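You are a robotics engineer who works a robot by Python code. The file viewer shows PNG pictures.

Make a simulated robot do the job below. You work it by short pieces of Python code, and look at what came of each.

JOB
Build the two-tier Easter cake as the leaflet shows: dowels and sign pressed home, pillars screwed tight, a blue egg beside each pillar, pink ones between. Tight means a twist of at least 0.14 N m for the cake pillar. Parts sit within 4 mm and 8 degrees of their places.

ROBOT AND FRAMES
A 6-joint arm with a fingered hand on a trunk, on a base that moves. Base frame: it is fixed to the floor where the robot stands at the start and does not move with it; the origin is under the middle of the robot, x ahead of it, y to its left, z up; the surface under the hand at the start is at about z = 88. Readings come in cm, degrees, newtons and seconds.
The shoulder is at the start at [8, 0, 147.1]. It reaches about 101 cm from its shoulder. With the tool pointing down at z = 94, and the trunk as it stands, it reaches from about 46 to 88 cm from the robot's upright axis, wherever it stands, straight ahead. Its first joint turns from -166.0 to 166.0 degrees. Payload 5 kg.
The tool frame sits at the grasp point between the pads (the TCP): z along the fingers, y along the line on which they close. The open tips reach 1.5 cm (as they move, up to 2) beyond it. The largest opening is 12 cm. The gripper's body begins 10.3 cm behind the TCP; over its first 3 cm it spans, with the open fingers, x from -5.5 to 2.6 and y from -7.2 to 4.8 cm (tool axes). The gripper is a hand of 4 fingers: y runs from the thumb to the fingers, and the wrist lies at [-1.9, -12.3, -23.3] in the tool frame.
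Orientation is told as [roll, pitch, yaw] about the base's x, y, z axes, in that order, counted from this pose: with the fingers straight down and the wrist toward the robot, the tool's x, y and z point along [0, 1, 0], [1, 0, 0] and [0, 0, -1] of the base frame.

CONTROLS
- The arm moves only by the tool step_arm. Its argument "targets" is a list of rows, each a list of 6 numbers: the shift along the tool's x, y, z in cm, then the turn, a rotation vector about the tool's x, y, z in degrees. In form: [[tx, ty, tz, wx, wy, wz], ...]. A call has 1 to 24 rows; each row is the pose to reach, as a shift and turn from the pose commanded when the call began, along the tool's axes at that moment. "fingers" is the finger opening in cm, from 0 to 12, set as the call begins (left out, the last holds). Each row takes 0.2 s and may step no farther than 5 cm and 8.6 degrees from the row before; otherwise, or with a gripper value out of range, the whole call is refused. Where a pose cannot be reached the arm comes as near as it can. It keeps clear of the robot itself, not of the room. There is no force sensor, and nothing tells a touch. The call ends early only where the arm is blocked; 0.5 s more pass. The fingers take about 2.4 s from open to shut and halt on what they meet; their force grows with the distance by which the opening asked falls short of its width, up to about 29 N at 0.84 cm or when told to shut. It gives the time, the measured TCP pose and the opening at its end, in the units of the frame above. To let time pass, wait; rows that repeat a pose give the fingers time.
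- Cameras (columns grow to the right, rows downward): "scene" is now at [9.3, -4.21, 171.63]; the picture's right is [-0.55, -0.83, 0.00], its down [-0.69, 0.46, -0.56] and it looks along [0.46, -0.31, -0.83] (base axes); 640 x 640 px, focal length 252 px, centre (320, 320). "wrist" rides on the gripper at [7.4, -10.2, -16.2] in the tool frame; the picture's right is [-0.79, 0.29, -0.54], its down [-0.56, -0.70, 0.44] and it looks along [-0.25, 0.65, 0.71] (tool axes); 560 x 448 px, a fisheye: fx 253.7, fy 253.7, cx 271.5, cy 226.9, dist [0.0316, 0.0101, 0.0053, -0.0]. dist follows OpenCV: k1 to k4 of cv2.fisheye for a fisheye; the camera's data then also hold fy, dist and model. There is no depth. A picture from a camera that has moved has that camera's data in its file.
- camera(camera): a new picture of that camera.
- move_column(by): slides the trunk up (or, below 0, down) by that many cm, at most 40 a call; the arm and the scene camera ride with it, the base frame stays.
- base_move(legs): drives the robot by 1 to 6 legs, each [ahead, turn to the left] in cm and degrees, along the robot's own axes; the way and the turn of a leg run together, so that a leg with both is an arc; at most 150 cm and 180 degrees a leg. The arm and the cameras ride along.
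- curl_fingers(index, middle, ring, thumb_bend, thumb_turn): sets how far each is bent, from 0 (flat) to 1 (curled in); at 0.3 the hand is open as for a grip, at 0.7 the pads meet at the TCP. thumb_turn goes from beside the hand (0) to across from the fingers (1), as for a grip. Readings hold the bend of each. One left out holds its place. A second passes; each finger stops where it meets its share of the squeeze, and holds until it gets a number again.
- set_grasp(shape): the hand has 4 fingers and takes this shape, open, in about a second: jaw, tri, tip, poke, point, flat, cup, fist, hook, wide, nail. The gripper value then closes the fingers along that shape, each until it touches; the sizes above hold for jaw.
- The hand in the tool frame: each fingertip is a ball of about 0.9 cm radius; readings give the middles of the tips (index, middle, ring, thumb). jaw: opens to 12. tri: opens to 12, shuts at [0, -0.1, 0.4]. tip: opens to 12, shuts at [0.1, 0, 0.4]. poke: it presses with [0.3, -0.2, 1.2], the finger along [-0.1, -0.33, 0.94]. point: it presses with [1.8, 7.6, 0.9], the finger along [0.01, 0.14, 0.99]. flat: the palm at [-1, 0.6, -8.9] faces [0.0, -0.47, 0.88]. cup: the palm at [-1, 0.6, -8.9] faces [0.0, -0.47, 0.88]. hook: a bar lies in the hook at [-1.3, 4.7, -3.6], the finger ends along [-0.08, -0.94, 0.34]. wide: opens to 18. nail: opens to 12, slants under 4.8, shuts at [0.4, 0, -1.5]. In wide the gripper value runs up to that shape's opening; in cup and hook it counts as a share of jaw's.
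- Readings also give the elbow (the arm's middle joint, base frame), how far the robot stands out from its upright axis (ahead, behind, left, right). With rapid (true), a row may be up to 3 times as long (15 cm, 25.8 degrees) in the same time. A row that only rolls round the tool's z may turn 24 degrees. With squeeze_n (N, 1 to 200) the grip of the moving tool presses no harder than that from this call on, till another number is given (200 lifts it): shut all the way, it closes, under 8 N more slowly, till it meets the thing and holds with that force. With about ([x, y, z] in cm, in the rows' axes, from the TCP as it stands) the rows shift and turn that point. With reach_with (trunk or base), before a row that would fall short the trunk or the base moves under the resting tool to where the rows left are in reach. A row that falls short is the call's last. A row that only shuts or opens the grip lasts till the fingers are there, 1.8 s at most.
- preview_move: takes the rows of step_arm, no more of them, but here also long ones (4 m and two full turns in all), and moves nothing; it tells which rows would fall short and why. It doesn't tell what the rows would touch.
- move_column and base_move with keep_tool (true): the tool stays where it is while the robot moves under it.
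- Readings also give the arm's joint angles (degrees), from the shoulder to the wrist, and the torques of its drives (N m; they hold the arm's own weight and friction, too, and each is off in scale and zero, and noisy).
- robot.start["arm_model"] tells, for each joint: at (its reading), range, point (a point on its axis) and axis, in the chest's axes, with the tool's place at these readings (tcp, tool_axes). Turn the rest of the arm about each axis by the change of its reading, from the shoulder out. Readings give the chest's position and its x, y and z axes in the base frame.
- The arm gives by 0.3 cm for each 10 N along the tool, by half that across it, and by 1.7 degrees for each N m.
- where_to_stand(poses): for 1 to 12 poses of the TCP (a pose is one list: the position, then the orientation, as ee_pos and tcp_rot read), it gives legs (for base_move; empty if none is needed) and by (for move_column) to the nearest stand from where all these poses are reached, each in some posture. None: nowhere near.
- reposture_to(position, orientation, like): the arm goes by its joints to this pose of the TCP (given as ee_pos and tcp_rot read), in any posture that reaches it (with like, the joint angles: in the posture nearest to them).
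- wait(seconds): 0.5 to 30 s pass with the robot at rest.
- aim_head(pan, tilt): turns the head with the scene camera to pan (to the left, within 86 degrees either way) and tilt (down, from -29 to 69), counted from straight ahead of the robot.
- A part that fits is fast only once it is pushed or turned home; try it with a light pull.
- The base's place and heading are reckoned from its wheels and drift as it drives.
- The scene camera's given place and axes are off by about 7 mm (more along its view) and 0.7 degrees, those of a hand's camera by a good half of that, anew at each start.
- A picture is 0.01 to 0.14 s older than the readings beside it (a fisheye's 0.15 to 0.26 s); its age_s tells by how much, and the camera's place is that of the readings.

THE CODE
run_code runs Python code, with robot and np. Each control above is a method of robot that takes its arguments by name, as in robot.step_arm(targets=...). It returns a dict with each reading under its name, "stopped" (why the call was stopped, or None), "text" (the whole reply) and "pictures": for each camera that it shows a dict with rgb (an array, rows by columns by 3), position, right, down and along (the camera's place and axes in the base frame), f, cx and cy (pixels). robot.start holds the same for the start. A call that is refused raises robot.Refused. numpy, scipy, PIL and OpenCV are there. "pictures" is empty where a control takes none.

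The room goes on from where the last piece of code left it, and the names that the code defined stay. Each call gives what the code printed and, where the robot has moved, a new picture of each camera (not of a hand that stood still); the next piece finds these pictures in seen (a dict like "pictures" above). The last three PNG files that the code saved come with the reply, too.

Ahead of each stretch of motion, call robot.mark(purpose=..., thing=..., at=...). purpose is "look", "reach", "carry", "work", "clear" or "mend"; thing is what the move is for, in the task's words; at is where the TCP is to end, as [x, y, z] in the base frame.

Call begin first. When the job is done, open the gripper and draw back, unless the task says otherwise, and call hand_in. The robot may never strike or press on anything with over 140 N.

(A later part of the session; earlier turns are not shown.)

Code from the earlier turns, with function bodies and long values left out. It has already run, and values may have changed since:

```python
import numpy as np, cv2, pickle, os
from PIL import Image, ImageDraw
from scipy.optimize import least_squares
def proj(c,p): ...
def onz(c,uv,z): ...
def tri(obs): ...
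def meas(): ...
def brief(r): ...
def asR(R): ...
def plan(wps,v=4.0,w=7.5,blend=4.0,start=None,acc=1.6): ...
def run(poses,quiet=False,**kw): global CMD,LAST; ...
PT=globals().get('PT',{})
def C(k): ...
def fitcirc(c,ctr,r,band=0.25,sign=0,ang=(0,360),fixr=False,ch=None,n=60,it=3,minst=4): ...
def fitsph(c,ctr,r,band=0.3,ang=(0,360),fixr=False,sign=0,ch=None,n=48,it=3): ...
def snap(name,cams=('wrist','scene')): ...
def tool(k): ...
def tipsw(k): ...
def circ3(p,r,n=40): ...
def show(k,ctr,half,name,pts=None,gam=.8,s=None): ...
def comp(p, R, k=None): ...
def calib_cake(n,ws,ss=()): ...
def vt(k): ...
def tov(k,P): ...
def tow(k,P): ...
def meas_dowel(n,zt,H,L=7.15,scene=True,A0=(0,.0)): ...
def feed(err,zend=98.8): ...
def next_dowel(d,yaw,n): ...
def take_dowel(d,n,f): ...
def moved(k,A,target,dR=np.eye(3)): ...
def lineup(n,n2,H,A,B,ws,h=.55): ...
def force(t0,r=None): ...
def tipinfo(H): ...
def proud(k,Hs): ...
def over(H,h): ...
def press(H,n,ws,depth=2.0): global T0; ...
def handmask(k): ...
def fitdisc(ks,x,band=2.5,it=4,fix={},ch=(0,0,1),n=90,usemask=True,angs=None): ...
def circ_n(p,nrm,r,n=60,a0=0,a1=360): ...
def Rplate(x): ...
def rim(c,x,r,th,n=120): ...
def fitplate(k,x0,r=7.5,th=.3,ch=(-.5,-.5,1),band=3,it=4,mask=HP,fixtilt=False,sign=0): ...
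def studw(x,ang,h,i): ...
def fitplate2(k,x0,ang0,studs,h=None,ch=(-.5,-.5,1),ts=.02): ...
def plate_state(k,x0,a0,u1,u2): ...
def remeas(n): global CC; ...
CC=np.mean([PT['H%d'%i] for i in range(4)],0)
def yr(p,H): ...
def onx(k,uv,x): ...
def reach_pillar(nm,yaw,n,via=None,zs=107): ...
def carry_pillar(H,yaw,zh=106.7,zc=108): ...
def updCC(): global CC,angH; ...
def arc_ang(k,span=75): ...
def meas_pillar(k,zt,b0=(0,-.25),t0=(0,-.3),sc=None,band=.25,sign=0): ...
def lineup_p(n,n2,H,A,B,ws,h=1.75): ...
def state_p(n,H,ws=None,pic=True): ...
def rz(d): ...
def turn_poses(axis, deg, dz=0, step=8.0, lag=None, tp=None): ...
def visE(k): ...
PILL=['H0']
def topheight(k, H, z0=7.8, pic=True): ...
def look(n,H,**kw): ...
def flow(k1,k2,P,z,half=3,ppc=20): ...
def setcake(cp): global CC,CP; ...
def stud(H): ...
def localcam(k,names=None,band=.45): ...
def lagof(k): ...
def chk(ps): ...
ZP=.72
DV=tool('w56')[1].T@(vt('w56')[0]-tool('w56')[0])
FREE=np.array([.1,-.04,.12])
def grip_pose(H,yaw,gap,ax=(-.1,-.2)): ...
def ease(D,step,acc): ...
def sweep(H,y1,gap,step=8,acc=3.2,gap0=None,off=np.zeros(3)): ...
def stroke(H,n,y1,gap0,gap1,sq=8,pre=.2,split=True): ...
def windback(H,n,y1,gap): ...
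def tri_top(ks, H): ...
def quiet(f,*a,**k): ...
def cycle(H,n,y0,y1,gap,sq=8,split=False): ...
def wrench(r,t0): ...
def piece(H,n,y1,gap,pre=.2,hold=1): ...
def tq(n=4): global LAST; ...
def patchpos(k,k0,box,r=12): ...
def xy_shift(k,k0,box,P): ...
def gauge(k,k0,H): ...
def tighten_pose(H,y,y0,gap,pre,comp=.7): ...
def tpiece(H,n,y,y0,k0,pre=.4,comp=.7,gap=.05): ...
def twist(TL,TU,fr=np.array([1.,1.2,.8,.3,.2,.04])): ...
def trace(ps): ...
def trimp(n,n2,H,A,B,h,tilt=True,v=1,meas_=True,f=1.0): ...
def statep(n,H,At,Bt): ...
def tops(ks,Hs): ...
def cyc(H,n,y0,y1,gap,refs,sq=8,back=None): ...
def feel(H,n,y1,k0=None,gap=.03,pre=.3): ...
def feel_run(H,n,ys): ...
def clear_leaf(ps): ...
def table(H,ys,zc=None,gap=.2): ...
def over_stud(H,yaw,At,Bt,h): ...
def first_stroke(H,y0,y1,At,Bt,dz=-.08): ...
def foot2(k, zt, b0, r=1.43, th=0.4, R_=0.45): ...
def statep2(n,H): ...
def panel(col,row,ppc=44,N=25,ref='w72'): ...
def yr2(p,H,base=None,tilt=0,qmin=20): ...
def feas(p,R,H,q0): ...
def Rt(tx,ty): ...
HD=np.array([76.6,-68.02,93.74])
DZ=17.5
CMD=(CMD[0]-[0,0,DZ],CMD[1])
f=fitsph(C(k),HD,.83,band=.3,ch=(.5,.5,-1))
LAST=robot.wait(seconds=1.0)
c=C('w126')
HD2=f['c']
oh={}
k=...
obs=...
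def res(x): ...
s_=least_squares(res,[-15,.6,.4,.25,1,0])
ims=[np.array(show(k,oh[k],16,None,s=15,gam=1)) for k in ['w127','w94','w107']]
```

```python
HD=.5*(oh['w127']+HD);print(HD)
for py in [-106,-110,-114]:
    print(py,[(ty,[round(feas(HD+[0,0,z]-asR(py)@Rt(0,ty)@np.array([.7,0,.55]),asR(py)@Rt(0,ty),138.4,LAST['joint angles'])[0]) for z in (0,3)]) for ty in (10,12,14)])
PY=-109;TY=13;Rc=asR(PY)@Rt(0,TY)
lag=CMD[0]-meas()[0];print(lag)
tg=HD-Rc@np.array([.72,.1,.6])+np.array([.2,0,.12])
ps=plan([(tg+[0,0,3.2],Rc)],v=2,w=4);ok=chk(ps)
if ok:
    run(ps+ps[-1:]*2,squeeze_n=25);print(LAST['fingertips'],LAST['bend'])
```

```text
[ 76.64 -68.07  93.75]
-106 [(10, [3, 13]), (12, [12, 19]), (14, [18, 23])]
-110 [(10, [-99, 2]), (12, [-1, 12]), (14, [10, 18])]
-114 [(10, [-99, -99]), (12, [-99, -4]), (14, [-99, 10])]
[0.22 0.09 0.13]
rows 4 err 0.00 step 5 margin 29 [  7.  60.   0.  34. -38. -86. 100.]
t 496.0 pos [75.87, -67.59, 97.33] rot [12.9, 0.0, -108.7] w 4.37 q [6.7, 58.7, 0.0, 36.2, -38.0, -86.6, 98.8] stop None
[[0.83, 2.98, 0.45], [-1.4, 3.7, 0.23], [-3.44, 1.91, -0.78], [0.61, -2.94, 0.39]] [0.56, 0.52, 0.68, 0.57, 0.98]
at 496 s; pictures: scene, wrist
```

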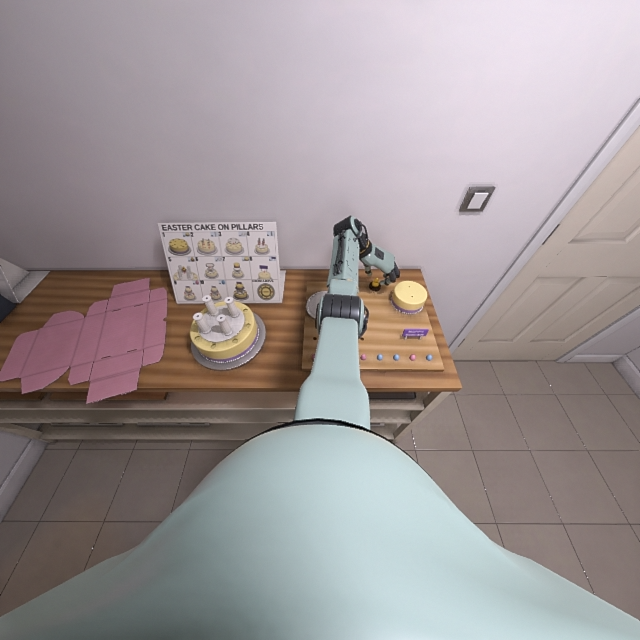

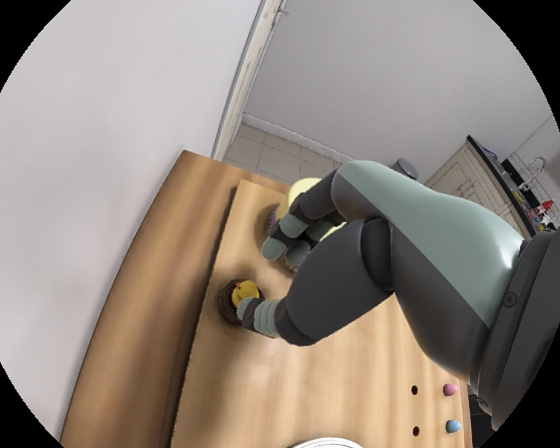

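```python
snap('128');k='w128'
f=fitsph(C(k),HD,.83,band=.3,ch=(.5,.5,-1));Hm=onz(C(k),f['uv'],HD[2]);print(f['r'],f['mad'],Hm,tov(k,Hm))
HV=np.array([.74,-.19,.42])
d=Hm-tow(k,HV);print(d)
ps=plan([(CMD[0]+d,CMD[1])],v=1.3);ok=chk(ps)
if ok:
    run(ps+ps[-1:]);print(LAST['fingertips'],LAST['bend'])
    snap('129');k='w129'
    f=fitsph(C(k),Hm,.83,band=.3,ch=(.5,.5,-1));H2_=onz(C(k),f['uv'],HD[2]);print(f['r'],f['mad'],H2_,tov(k,H2_))
    show(k,Hm,55,'a.png',pts=[f['e'],tipsw(k)],gam=.9)
    show('s129',Hm+[0,0,1],26,'b.png',gam=.7,pts=[tipsw(k)])
```

```text
0.8373806438132504 0.02982814012470352 [ 76.79 -68.04  93.75] [ 0.28 -0.08  3.72]
[ 0.23 -0.2  -3.32]
rows 3 err 0.00 step 5 margin 19 [  7.  63.   0.  21. -39. -78. 106.]
t 497.1 pos [76.22, -67.85, 93.9] rot [12.9, 0.0, -108.7] w 4.41 q [6.9, 62.0, 0.0, 23.5, -38.7, -79.2, 104.4] stop None
[[0.83, 2.98, 0.45], [-1.44, 4.24, 0.51], [-3.45, 2.87, 0.02], [0.61, -2.94, 0.39]] [0.56, 0.48, 0.57, 0.57, 0.98]
0.86748383632128 0.017975148282967368 [ 76.86 -67.95  93.75] [ 0.68 -0.36  0.3 ]
at 497 s; pictures: scene, wrist, a.png, b.png
```

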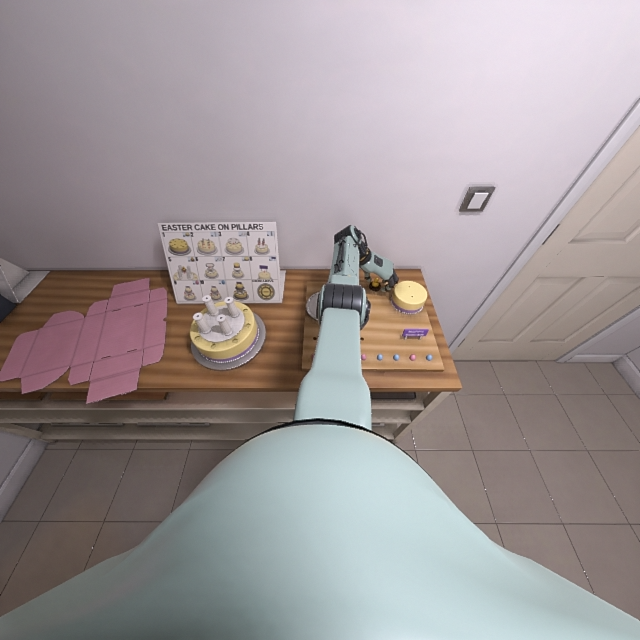

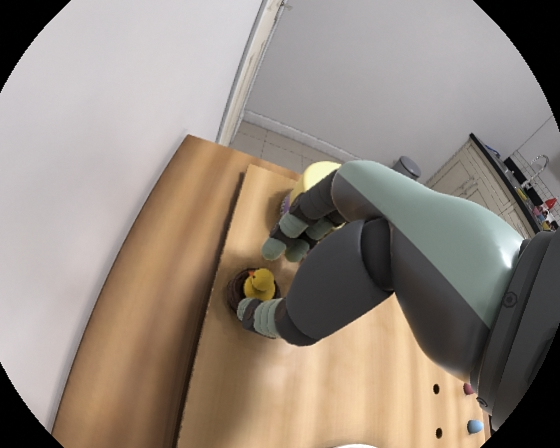

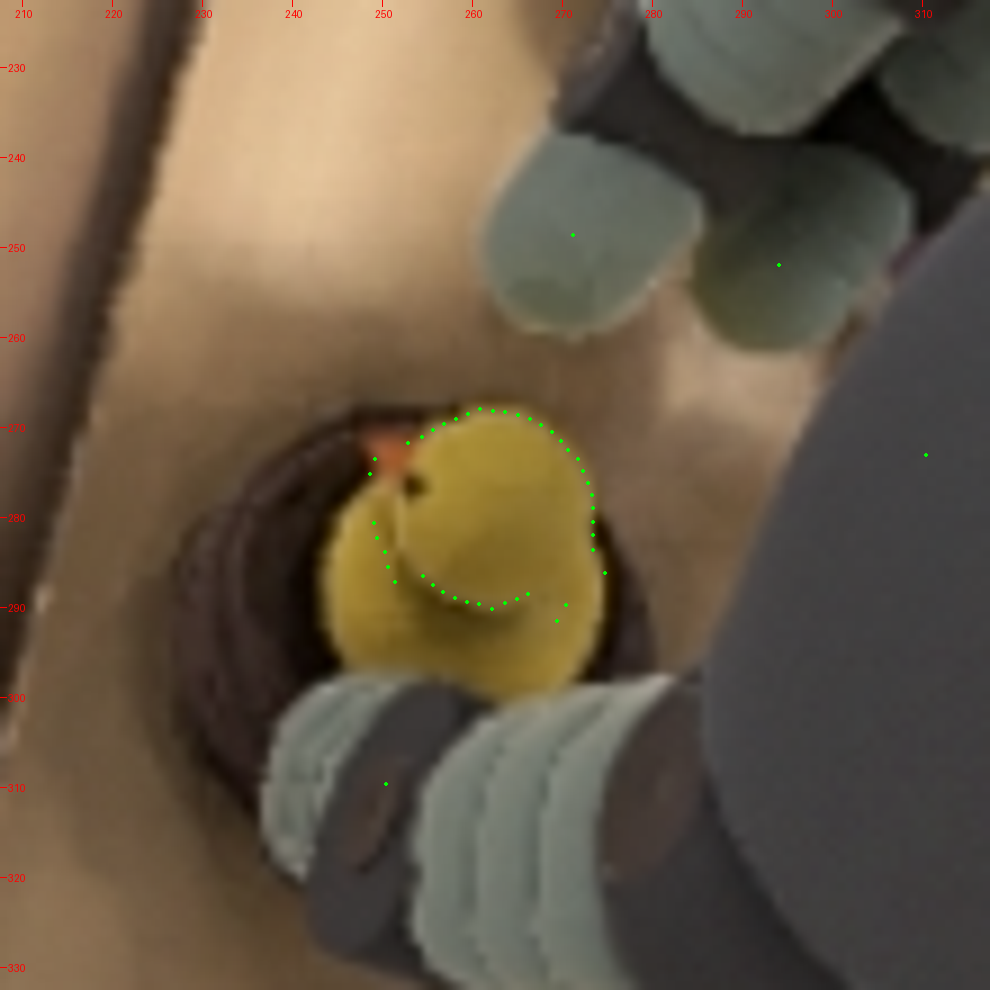

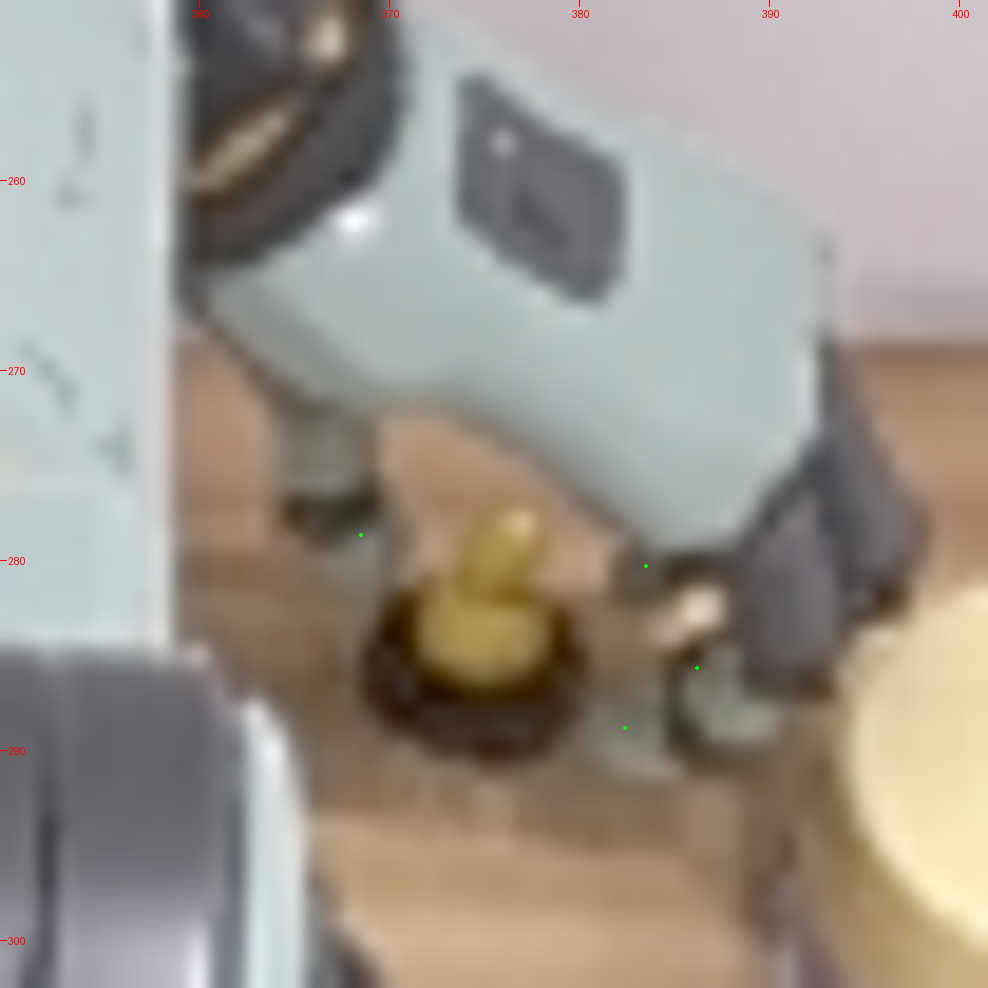

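```python
cs=C('s129');print(proj(cs,H2_),proj(cs,tipsw('w129')))
for uv in [(375.5,278.5),(375.9,279.2)]:
    p,e=tri([(C('w129'),f['uv']),(cs,uv)]);print(p,e,tov('w129',p)+DV)
p,e=tri([(C(k),fitsph(C(k),oh[k],.83,band=.2,ch=(.5,.5,-1))['uv']) for k in ['w107','w109']]+[(C('w129'),f['uv'])]);print(p,e,tov('w129',p)+DV)
```

```text
[375.49 279.39] [[383.5  280.3 ]
 [386.17 285.64]
 [382.38 288.83]
 [368.5  278.65]]
[ 76.97 -67.86  94.1 ] [array([ 0.1, -0.9]), array([-0.2,  0.1])] [ 0.81 -0.3  -0.02]
[ 76.87 -68.03  93.79] [array([ 0.1, -1.1]), array([-0.2,  0.1])] [ 0.69 -0.11  0.27]
[ 76.81 -68.08  93.58] [array([-0.4, -0.5]), array([0.1, 0.8]), array([-0. , -0.5])] [ 0.61 -0.04  0.47]
at 497 s; pictures: none, as the robot has not moved
```

```python
run([(CMD[0]+CMD[1]@np.array([0,-.1,0]),CMD[1])],squeeze_n=14,quiet=True)
LAST=robot.curl_fingers(index=.75,thumb_bend=.75);print(LAST['fingertips'],LAST['bend'])
LAST=robot.wait(seconds=.6);print(LAST['fingertips'],LAST['bend'])
snap('130');k='w130'
show(k,H2_,55,'a.png',pts=[tipsw(k),H2_],gam=.9)
show('s130',H2_+[0,0,1],26,'b.png',gam=.7,pts=[tipsw(k)])
```

```text
[[0.96, 2.17, 0.43], [-1.44, 4.24, 0.51], [-3.45, 2.87, 0.02], [0.53, -0.78, 0.29]] [0.62, 0.48, 0.57, 0.71, 1.0]
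[[0.94, 2.34, 0.36], [-1.44, 4.24, 0.51], [-3.45, 2.87, 0.02], [0.59, -0.78, 0.26]] [0.62, 0.48, 0.57, 0.71, 1.0]
at 499 s; pictures: scene, wrist, a.png, b.png
```

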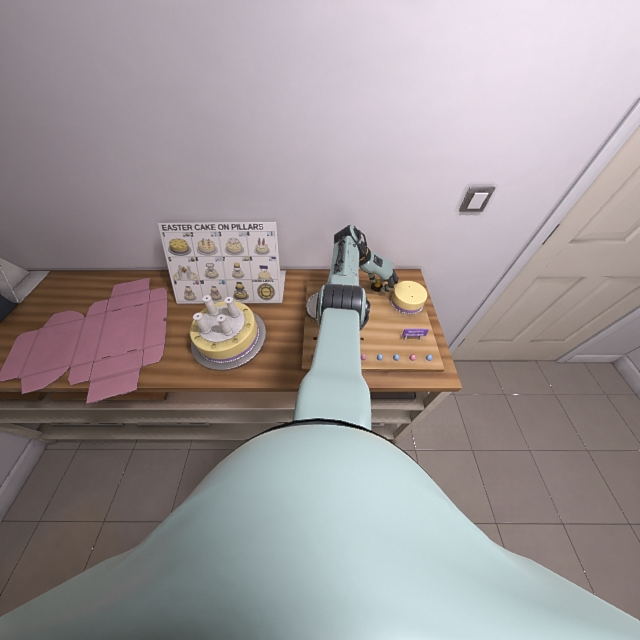

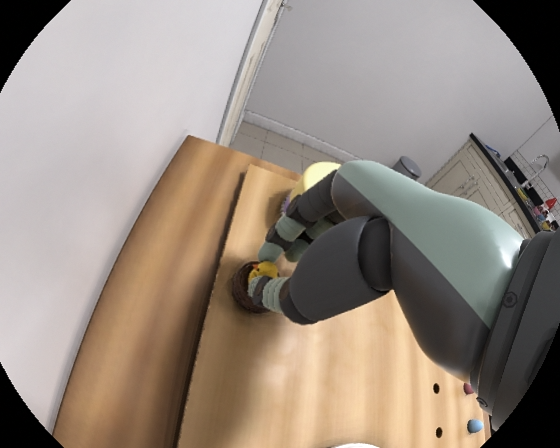

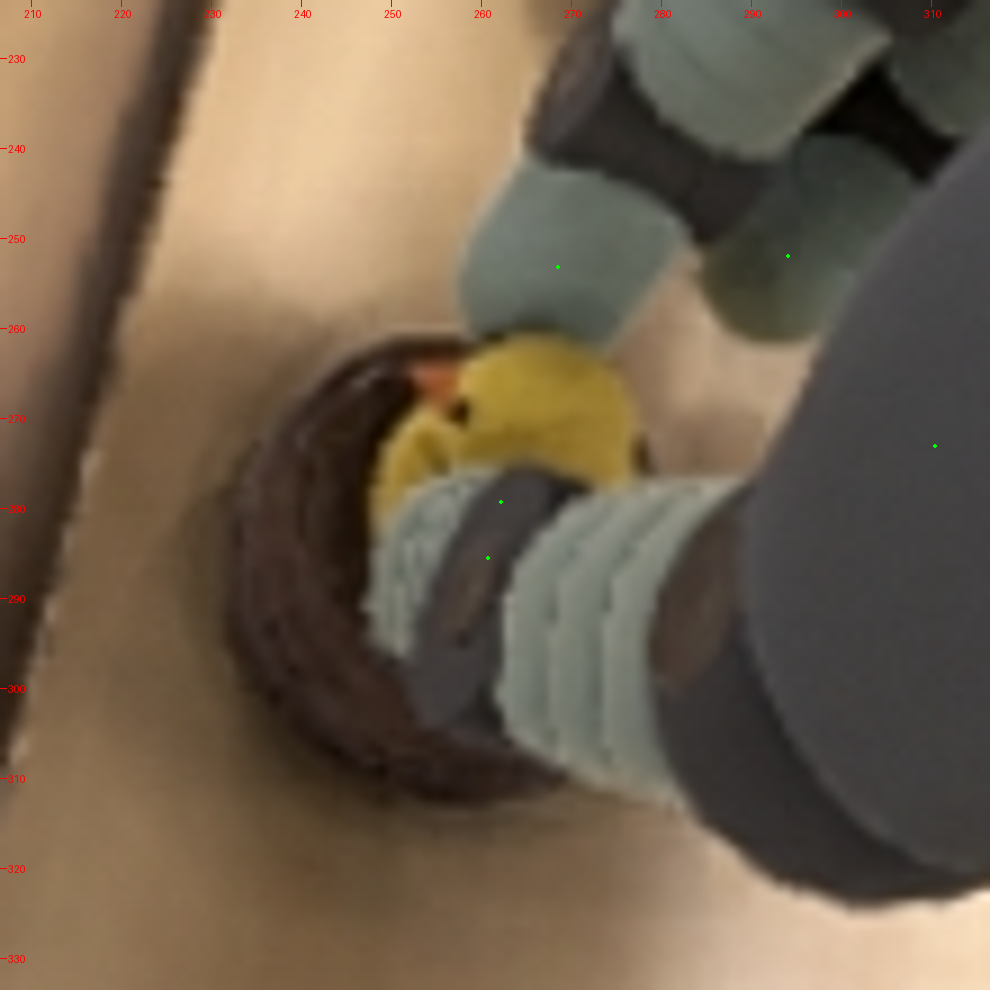

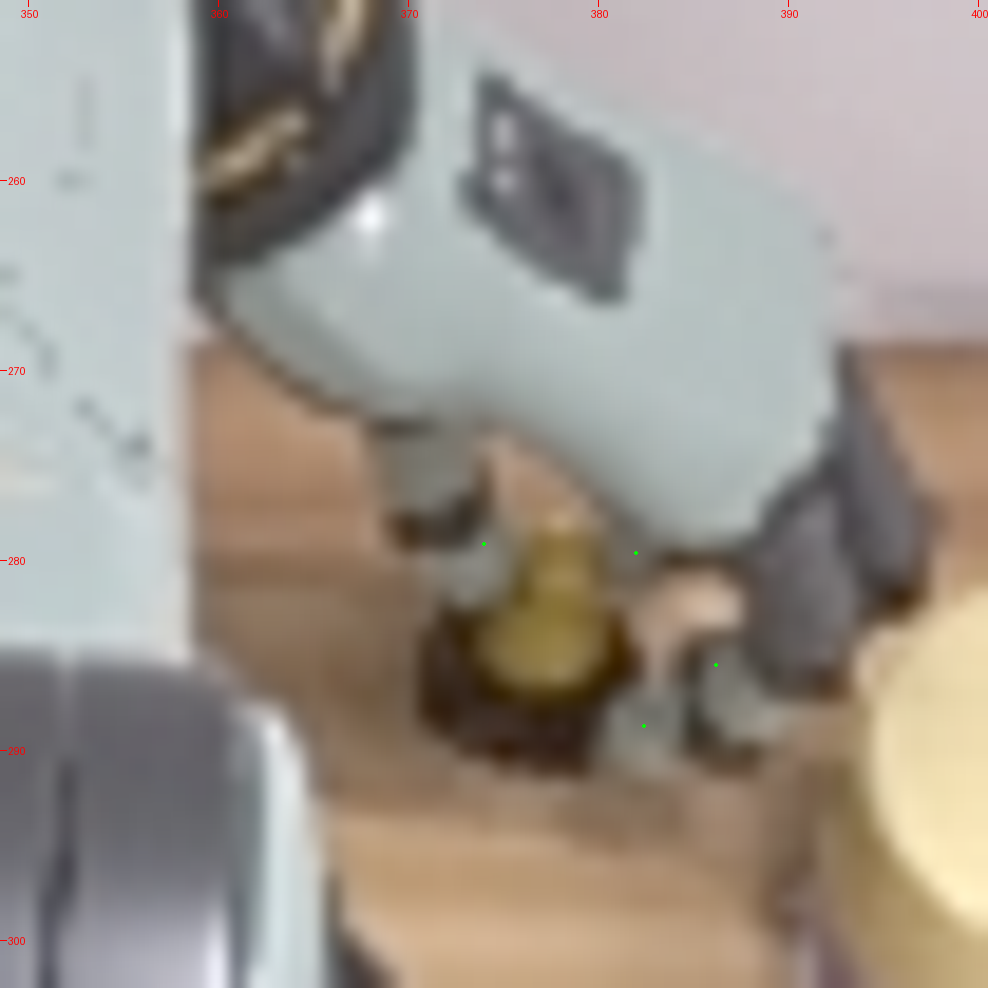

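```python
def nestfit(k,ctr,r=2.1,fixr=False,span=80,band=.3):
    c=C(k);d=c['position']-ctr;a=np.degrees(np.arctan2(d[1],d[0]));return fitcirc(c,ctr,r,band=band,ang=(a-span,a+span),fixr=fixr,ch=(1,0,0),sign=1,it=4,minst=2)
for k,h in [('w107',oh['w107']),('w94',oh['w94']),('w129',H2_)]:
    n=nestfit(k,np.r_[h[:2]-.3*np.array([.91,-.42]),89.9],span=100);print(k,n['c']-h,'r %.2f %.3f'%(n['r'],n['mad']),n['n'])
k='w130';h0=H2_+tool(k)[1]@np.array([0,.85,0]);fh=fitsph(C(k),h0,.83,band=.25,ch=(.5,.5,-1),ang=(215,375),fixr=True);H3_=onz(C(k),fh['uv'],93.75)
n=nestfit(k,np.r_[H3_[:2]-.3*np.array([.91,-.42]),89.9],span=100);print(k,H3_,n['c']-H3_,'r %.2f %.3f'%(n['r'],n['mad']),n['n'])
HVt=tov(k,H3_);NV=tov(k,n['c']);print(HVt,NV)
show(k,H2_,55,'a.png',pts=[n['e'],fh['e']],gam=.9)
robot.mark(purpose="carry",thing="chick",at=[float(CC[0]),float(CC[1]),102.0])
LAST=robot.move_column(by=12);brief(LAST);CMD=(CMD[0]+[0,0,12],CMD[1]);print(LAST['fingertips'],LAST['chest position'])
snap('131');k='w131'
fh=fitsph(C(k),tow(k,HVt),.83,band=.25,ch=(.5,.5,-1),ang=(215,375),fixr=True);n=nestfit(k,tow(k,NV),r=n['r'],fixr=True,span=100,band=.4);print(tov(k,fh['c']),tov(k,n['c']),n['mad'],n['c']-fh['c'])
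show(k,tow(k,HVt),55,'b.png',pts=[n['e'],fh['e']],gam=.9)
show('s131',tow(k,HVt),26,'c.png',gam=.7,pts=[circ3(n['c'],n['r'],16)])
```

```text
w107 [ 0.    0.16 -3.83] r 2.50 0.032 60
w94 [-0.2  -0.03 -3.76] r 2.40 0.042 58
w129 [-0.29  0.45 -3.85] r 1.90 0.103 45
w130 [ 76.5  -68.74  93.75] [-0.32 -0.04 -3.85] r 2.45 0.057 55
[0.56 0.5  0.34] [-0.58  0.64  4.03]
t 501.4 pos [76.17, -67.73, 105.79] rot [12.8, 0.0, -108.7] w 1.64 q [6.8, 62.0, 0.0, 23.7, -38.7, -79.4, 104.4] stop None
[[0.94, 2.34, 0.36], [-1.44, 4.24, 0.51], [-3.45, 2.87, 0.02], [0.39, -0.8, 0.32]] [-3.78, -35.84, 150.25]
[0.53 0.52 0.32] [-0.78  0.7   3.98] 0.017550484264912125 [-0.51 -0.02 -3.86]
at 501 s; pictures: scene, wrist, a.png, b.png, c.png
```

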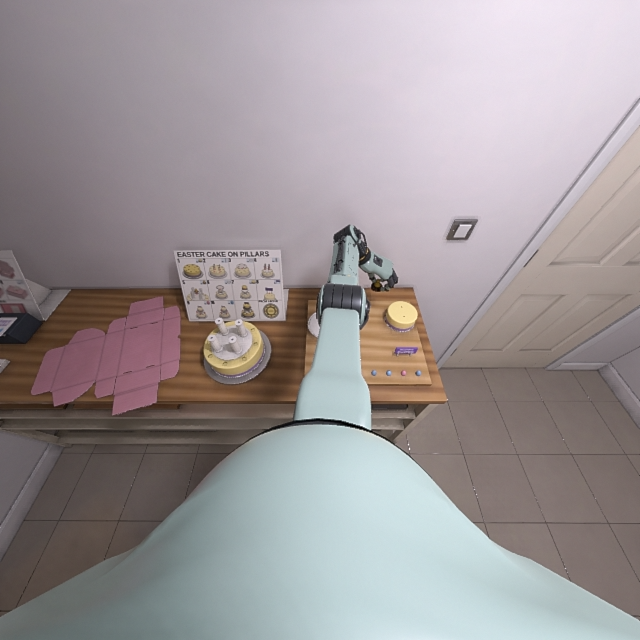

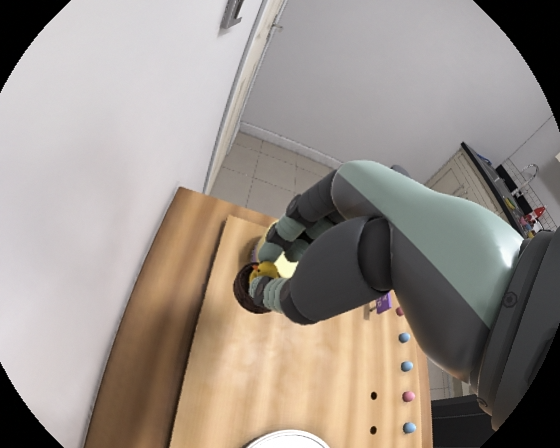

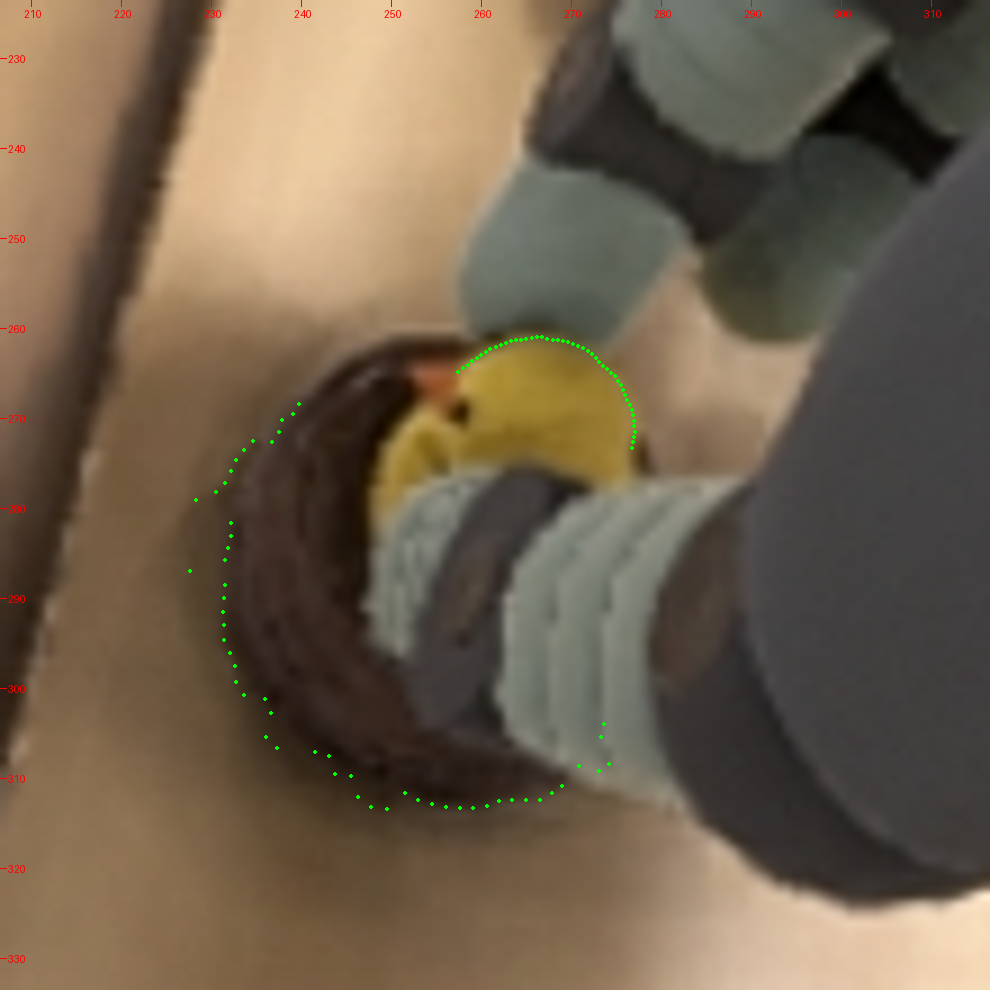

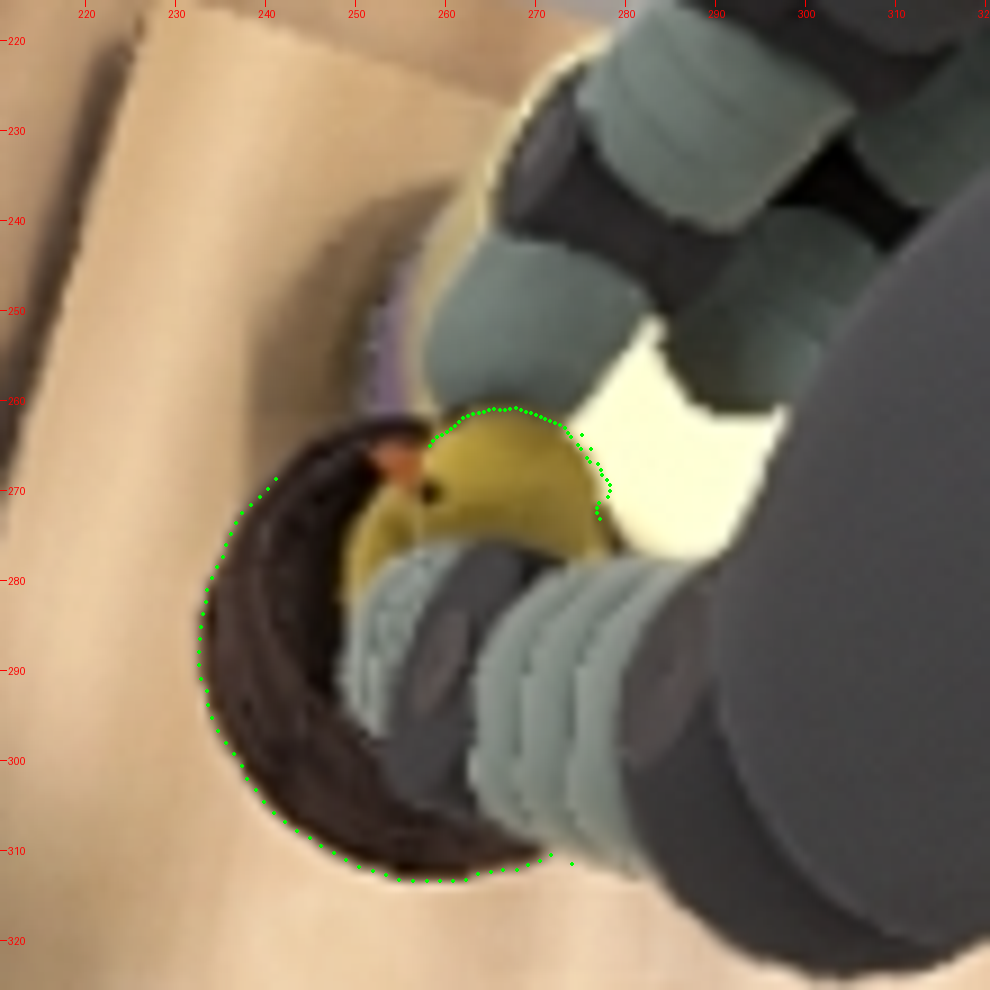

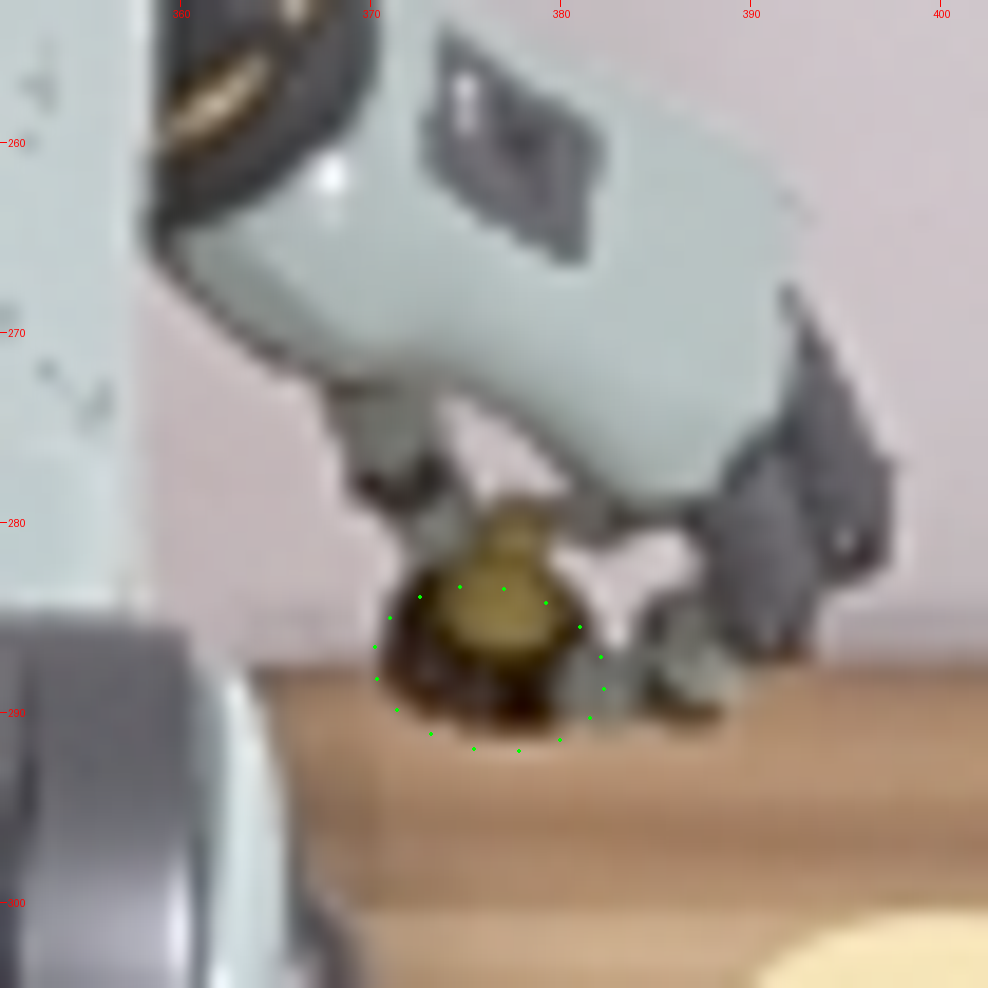

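```python
LAST=robot.curl_fingers(middle=.22,ring=.22);print(LAST['fingertips'],LAST['bend'])
def chick(n,pic=True):
    snap(n);k='w'+n
    fh=fitsph(C(k),tow(k,HVt),.83,band=.25,ch=(.5,.5,-1),ang=(215,340),fixr=True);nn=nestfit(k,tow(k,NV),r=2.45,fixr=True,span=95,band=.4)
    img=C(k)['rgb'].astype(float);u=proj(C(k),fh['c']);x0,y0=int(u[0])-20,int(u[1])-16;a=img[y0:y0+26,x0:x0+18];w=np.clip((a[...,0]-1.55*a[...,1])-8,0,None)
    bu=np.array([(w.sum(0)*np.arange(18)).sum(),(w.sum(1)*np.arange(26)).sum()])/max(w.sum(),1e-6)+[x0,y0];b=onz(C(k),bu,fh['c'][2]-.1)-fh['c']
    print('head vt',tov(k,fh['c']),'nest vt',tov(k,nn['c']),'%.3f'%nn['mad'],'nest-head',nn['c']-fh['c'],'facing %.0f'%np.degrees(np.arctan2(b[1],b[0])))
    if pic: show(k,tow(k,HVt),55,'a.png',pts=[nn['e'],fh['e'],bu],gam=.9)
    return fh['c'],nn['c']
h_,n_=chick('132')
NV=tov('w132',n_);HVt=tov('w132',h_)
AXv=NV+np.array([.1,0,0])
Rp_=asR(77.5)@Rt(0,TY);pp=np.r_[CC[:2],CC[2]+ZP+.37]-Rp_@(DV+AXv)+FREE;print(pp)
wp=[([73,-61,108.5],asR(-85)@Rt(0,TY)),([65,-42,111],asR(-10)@Rt(0,TY)),([pp[0]+.3,pp[1]-4,111.2],asR(70)@Rt(0,TY)),([pp[0],pp[1],110.6],Rp_,2)]
ps=plan(wp,v=4,w=8.3,blend=4);ok=chk(ps)
HANDP=np.array([[7.4,-10.2,-16.2],[0,7,-3],[-2,10,0],[0,-5,-3],[2.9,6,-8],[-6,5,-8],[-5.5,-7.2,-12],[2.6,-7.2,-12],[-1.9,-12.3,-23.3]]);clear_leaf(ps)
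```

```text
[[0.94, 2.34, 0.36], [-1.39, 6.59, 0.43], [-3.54, 5.21, 0.12], [0.39, -0.8, 0.32]] [0.61, 0.33, 0.42, 0.71, 1.0]
head vt [0.53 0.55 0.29] nest vt [-0.8   0.7   3.98] 0.020 nest-head [-0.51  0.01 -3.88] facing -10
[ 60.47 -11.42 101.87]
rows 26 err 0.00 step 15 margin 9 [ -18.   41.    0.   75.   40. -105.  -48.]
leaflet [25.83 16.04 11.81 26.12 19.62 17.39 23.96 28.43 30.79]
at 502 s; pictures: scene, wrist, a.png
```

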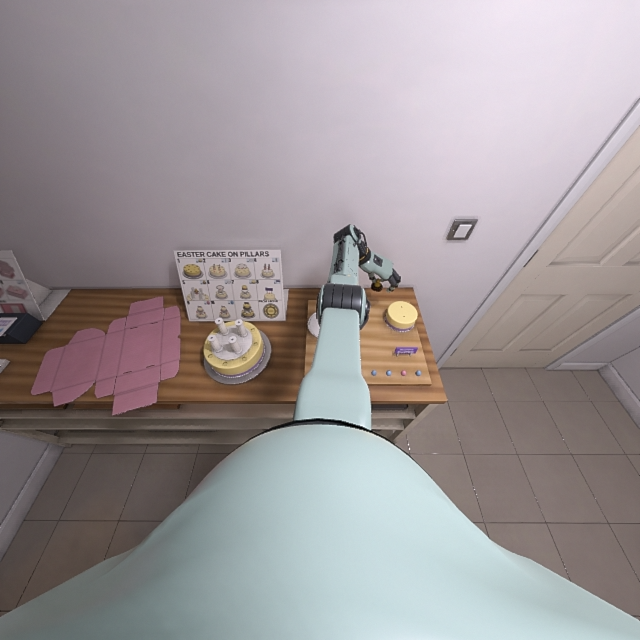

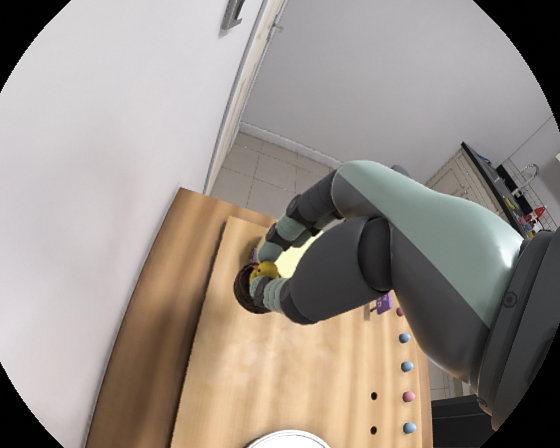

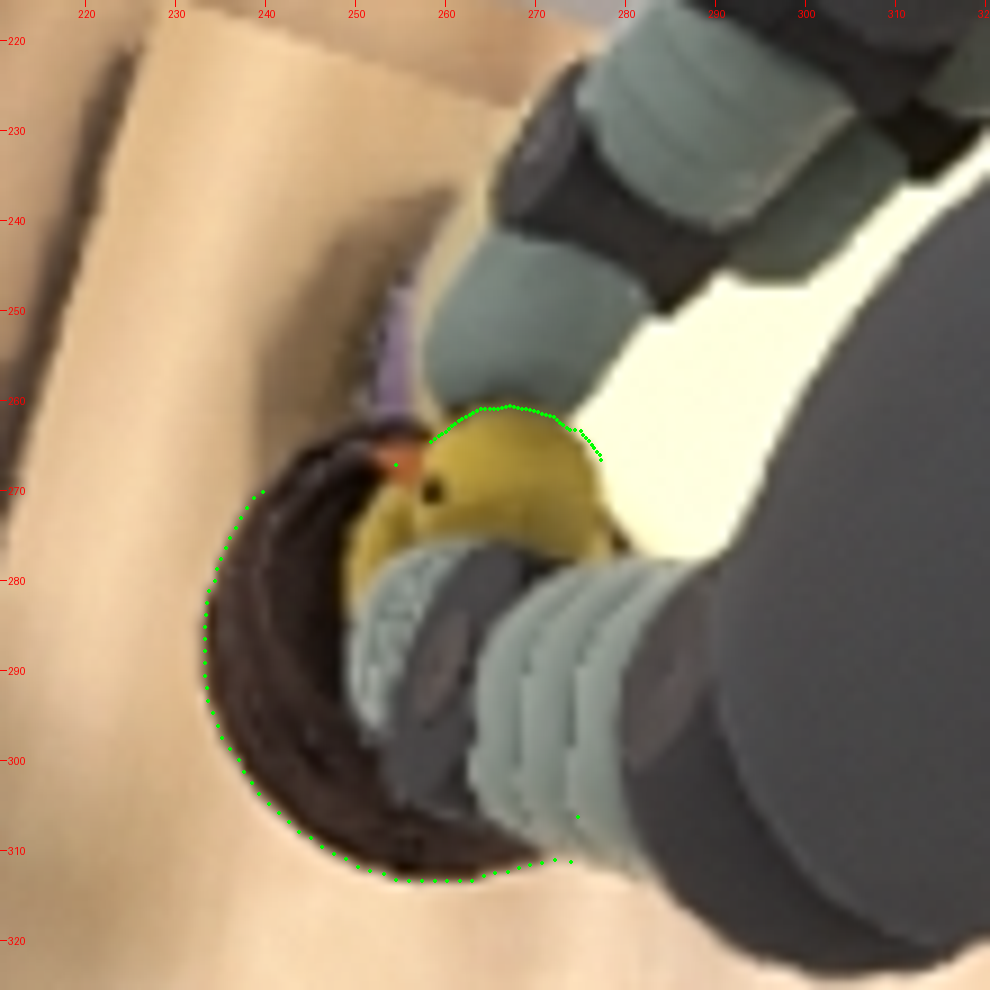

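```python
Rp_=asR(74)@Rt(0,TY);pp=np.r_[CC[:2],CC[2]+ZP+.37]-Rp_@(DV+AXv)+FREE;print(pp)
wp=[([73,-61,108.5],asR(-86)@Rt(0,TY)),([65,-42,111],asR(-12)@Rt(0,TY)),([pp[0]+.3,pp[1]-4,111.2],asR(66)@Rt(0,TY)),([pp[0],pp[1],110.4],Rp_,2)]
ps=plan(wp,v=4.2,w=8.5,blend=4,acc=1.8);ok=chk(ps)
if ok:
    run(ps);print(LAST['fingertips'],LAST['bend'])
    LAST=robot.wait(seconds=.5)
    h_,n_=chick('133');localcam('w133');h_,n_=tow('w133',HVt),tow('w133',NV);print(n_-CC,h_-CC)
    show('s133',np.r_[CC[:2],106],34,'b.png',gam=.7)
```

```text
[ 60.42 -11.41 101.87]
rows 25 err 0.00 step 16 margin 10 [ -18.   39.    0.   77.   40. -104.  -44.]
t 508.6 pos [60.16, -11.48, 110.26] rot [13.1, -0.1, 73.9] w 1.58 q [-17.9, 38.7, 0.0, 77.7, 39.8, -104.2, -44.3] stop None
[[0.94, 2.34, 0.36], [-1.43, 6.71, 0.54], [-3.43, 5.38, 0.15], [0.25, -0.62, 0.17]] [0.61, 0.31, 0.4, 0.72, 1.0]
head vt [0.54 0.54 0.31] nest vt [-0.82  0.62  3.97] 0.015 nest-head [ 0.52 -0.05 -3.88] facing 169
w133 hollows 4 cake pose [-0.03 -0.08  0.02] change [-0.02 -0.22  0.08] rms 0.09 dz -0.05
[-0.04  0.09  9.56] [-0.54  0.06 13.45]
at 509 s; pictures: scene, wrist, a.png, b.png
```

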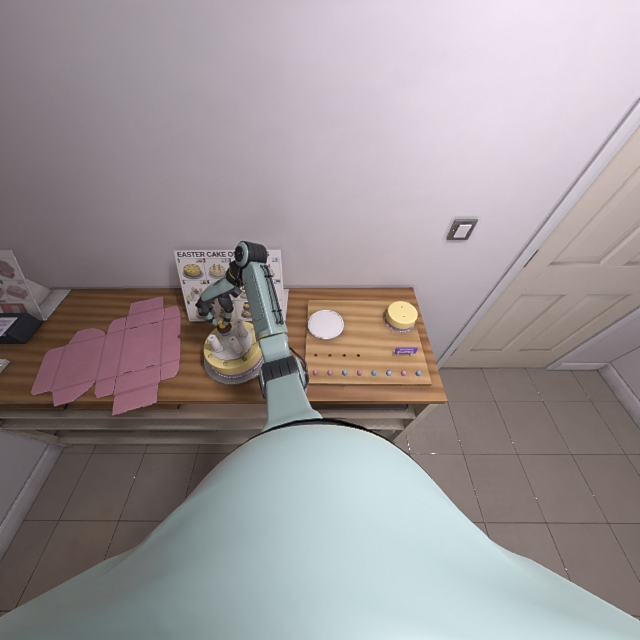

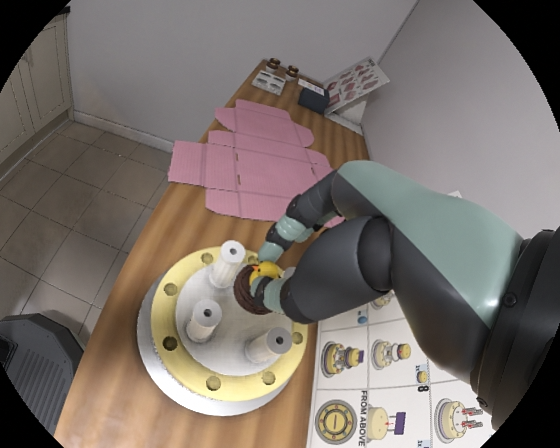

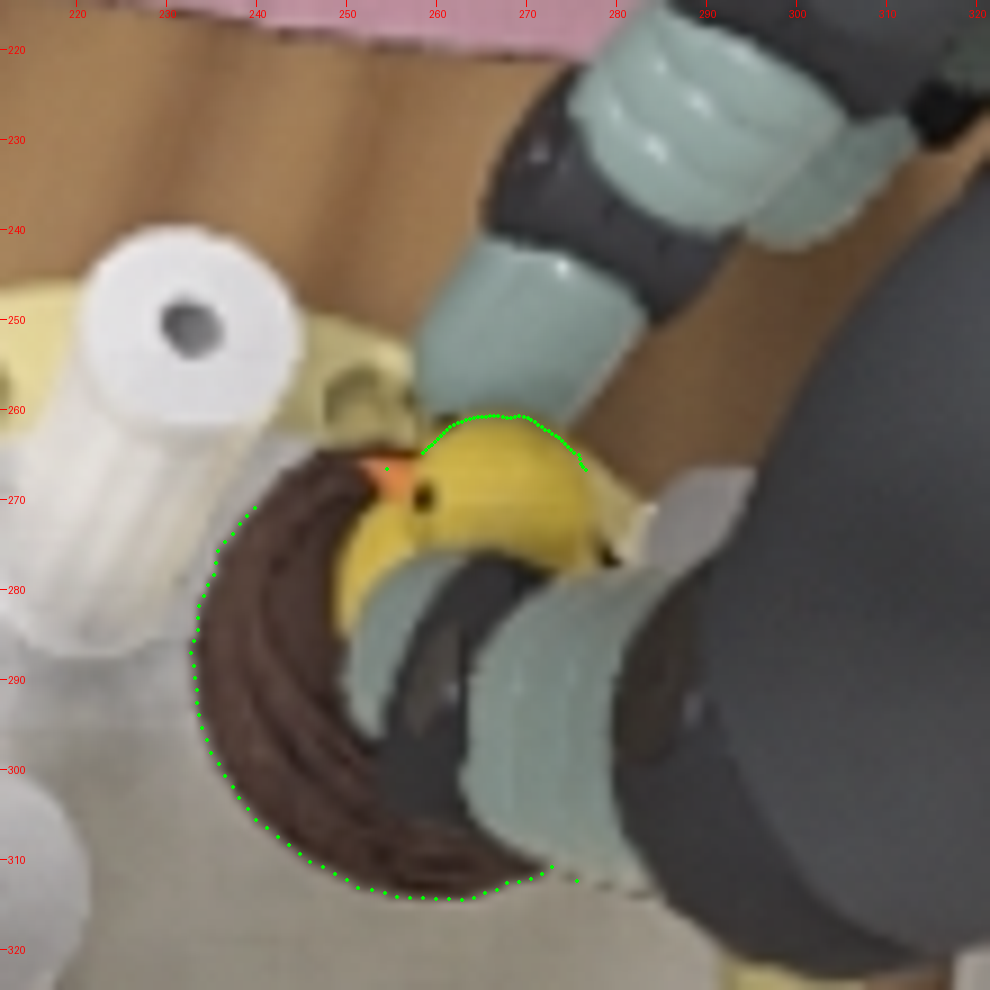

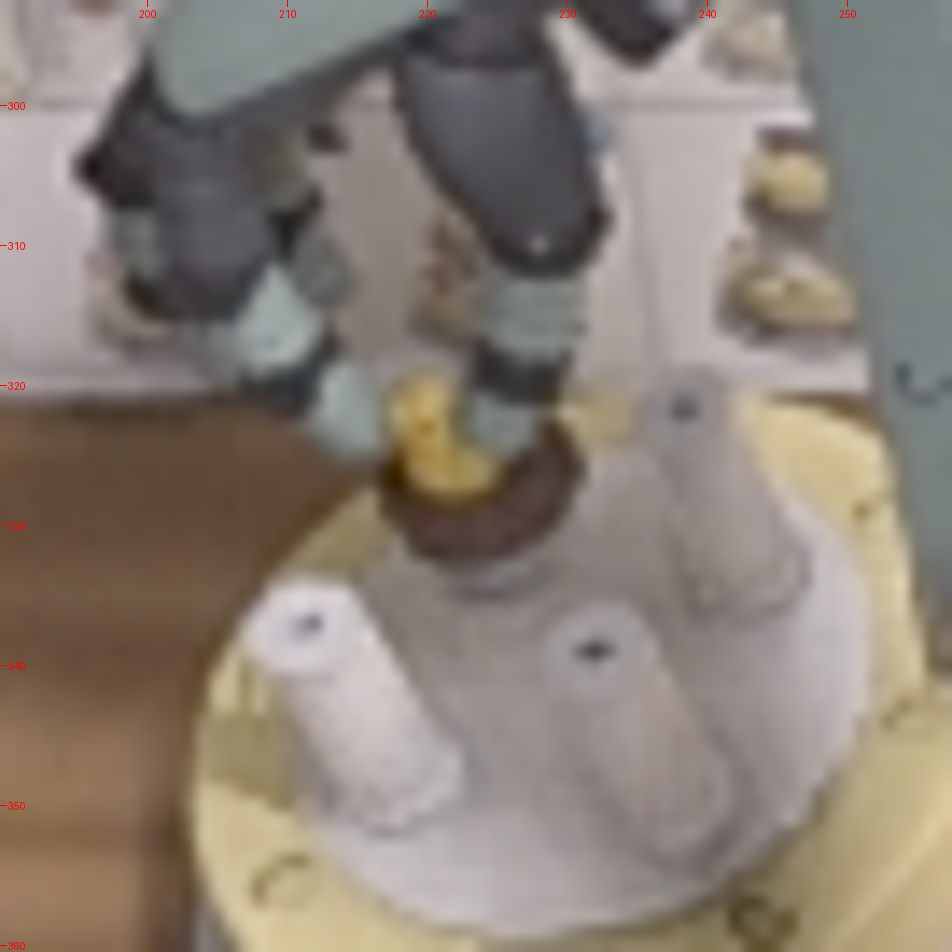

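```python
LAST=robot.curl_fingers(middle=.12,ring=.12);print(LAST['fingertips'],LAST['bend'])
LAST=robot.wait(seconds=.5);print(LAST['fingertips'],LAST['bend'])
h_,n_=chick('134');localcam('w134')
tw=tipsw('w134')
for H in PILL: print(H,np.linalg.norm(tw[:,:2]-stud(H)[:2],axis=1))
show('s134',np.r_[CC[:2],106],34,'b.png',gam=.7,pts=[tw])
```

```text
[[0.94, 2.34, 0.36], [-1.36, 9.13, -0.23], [-3.77, 7.73, -0.31], [0.25, -0.62, 0.17]] [0.61, 0.2, 0.26, 0.72, 1.0]
[[0.94, 2.34, 0.36], [-1.4, 9.28, -0.19], [-3.82, 8.04, -0.49], [0.25, -0.62, 0.17]] [0.61, 0.19, 0.25, 0.72, 1.0]
head vt [0.53 0.55 0.29] nest vt [-0.85  0.61  3.97] 0.017 nest-head [ 0.52 -0.08 -3.89] facing 170
w134 hollows 4 cake pose [-0.03 -0.06  0.06] change [-0.    0.01  0.04] rms 0.08 dz -0.05
H0 [4.88 4.95 3.39 6.4 ]
H3 [3.46 7.4  8.69 6.02]
H1 [ 6.8  12.01 10.54  4.48]
H2 [ 5.89 13.22 13.23  3.95]
at 511 s; pictures: scene, wrist, a.png, b.png
```

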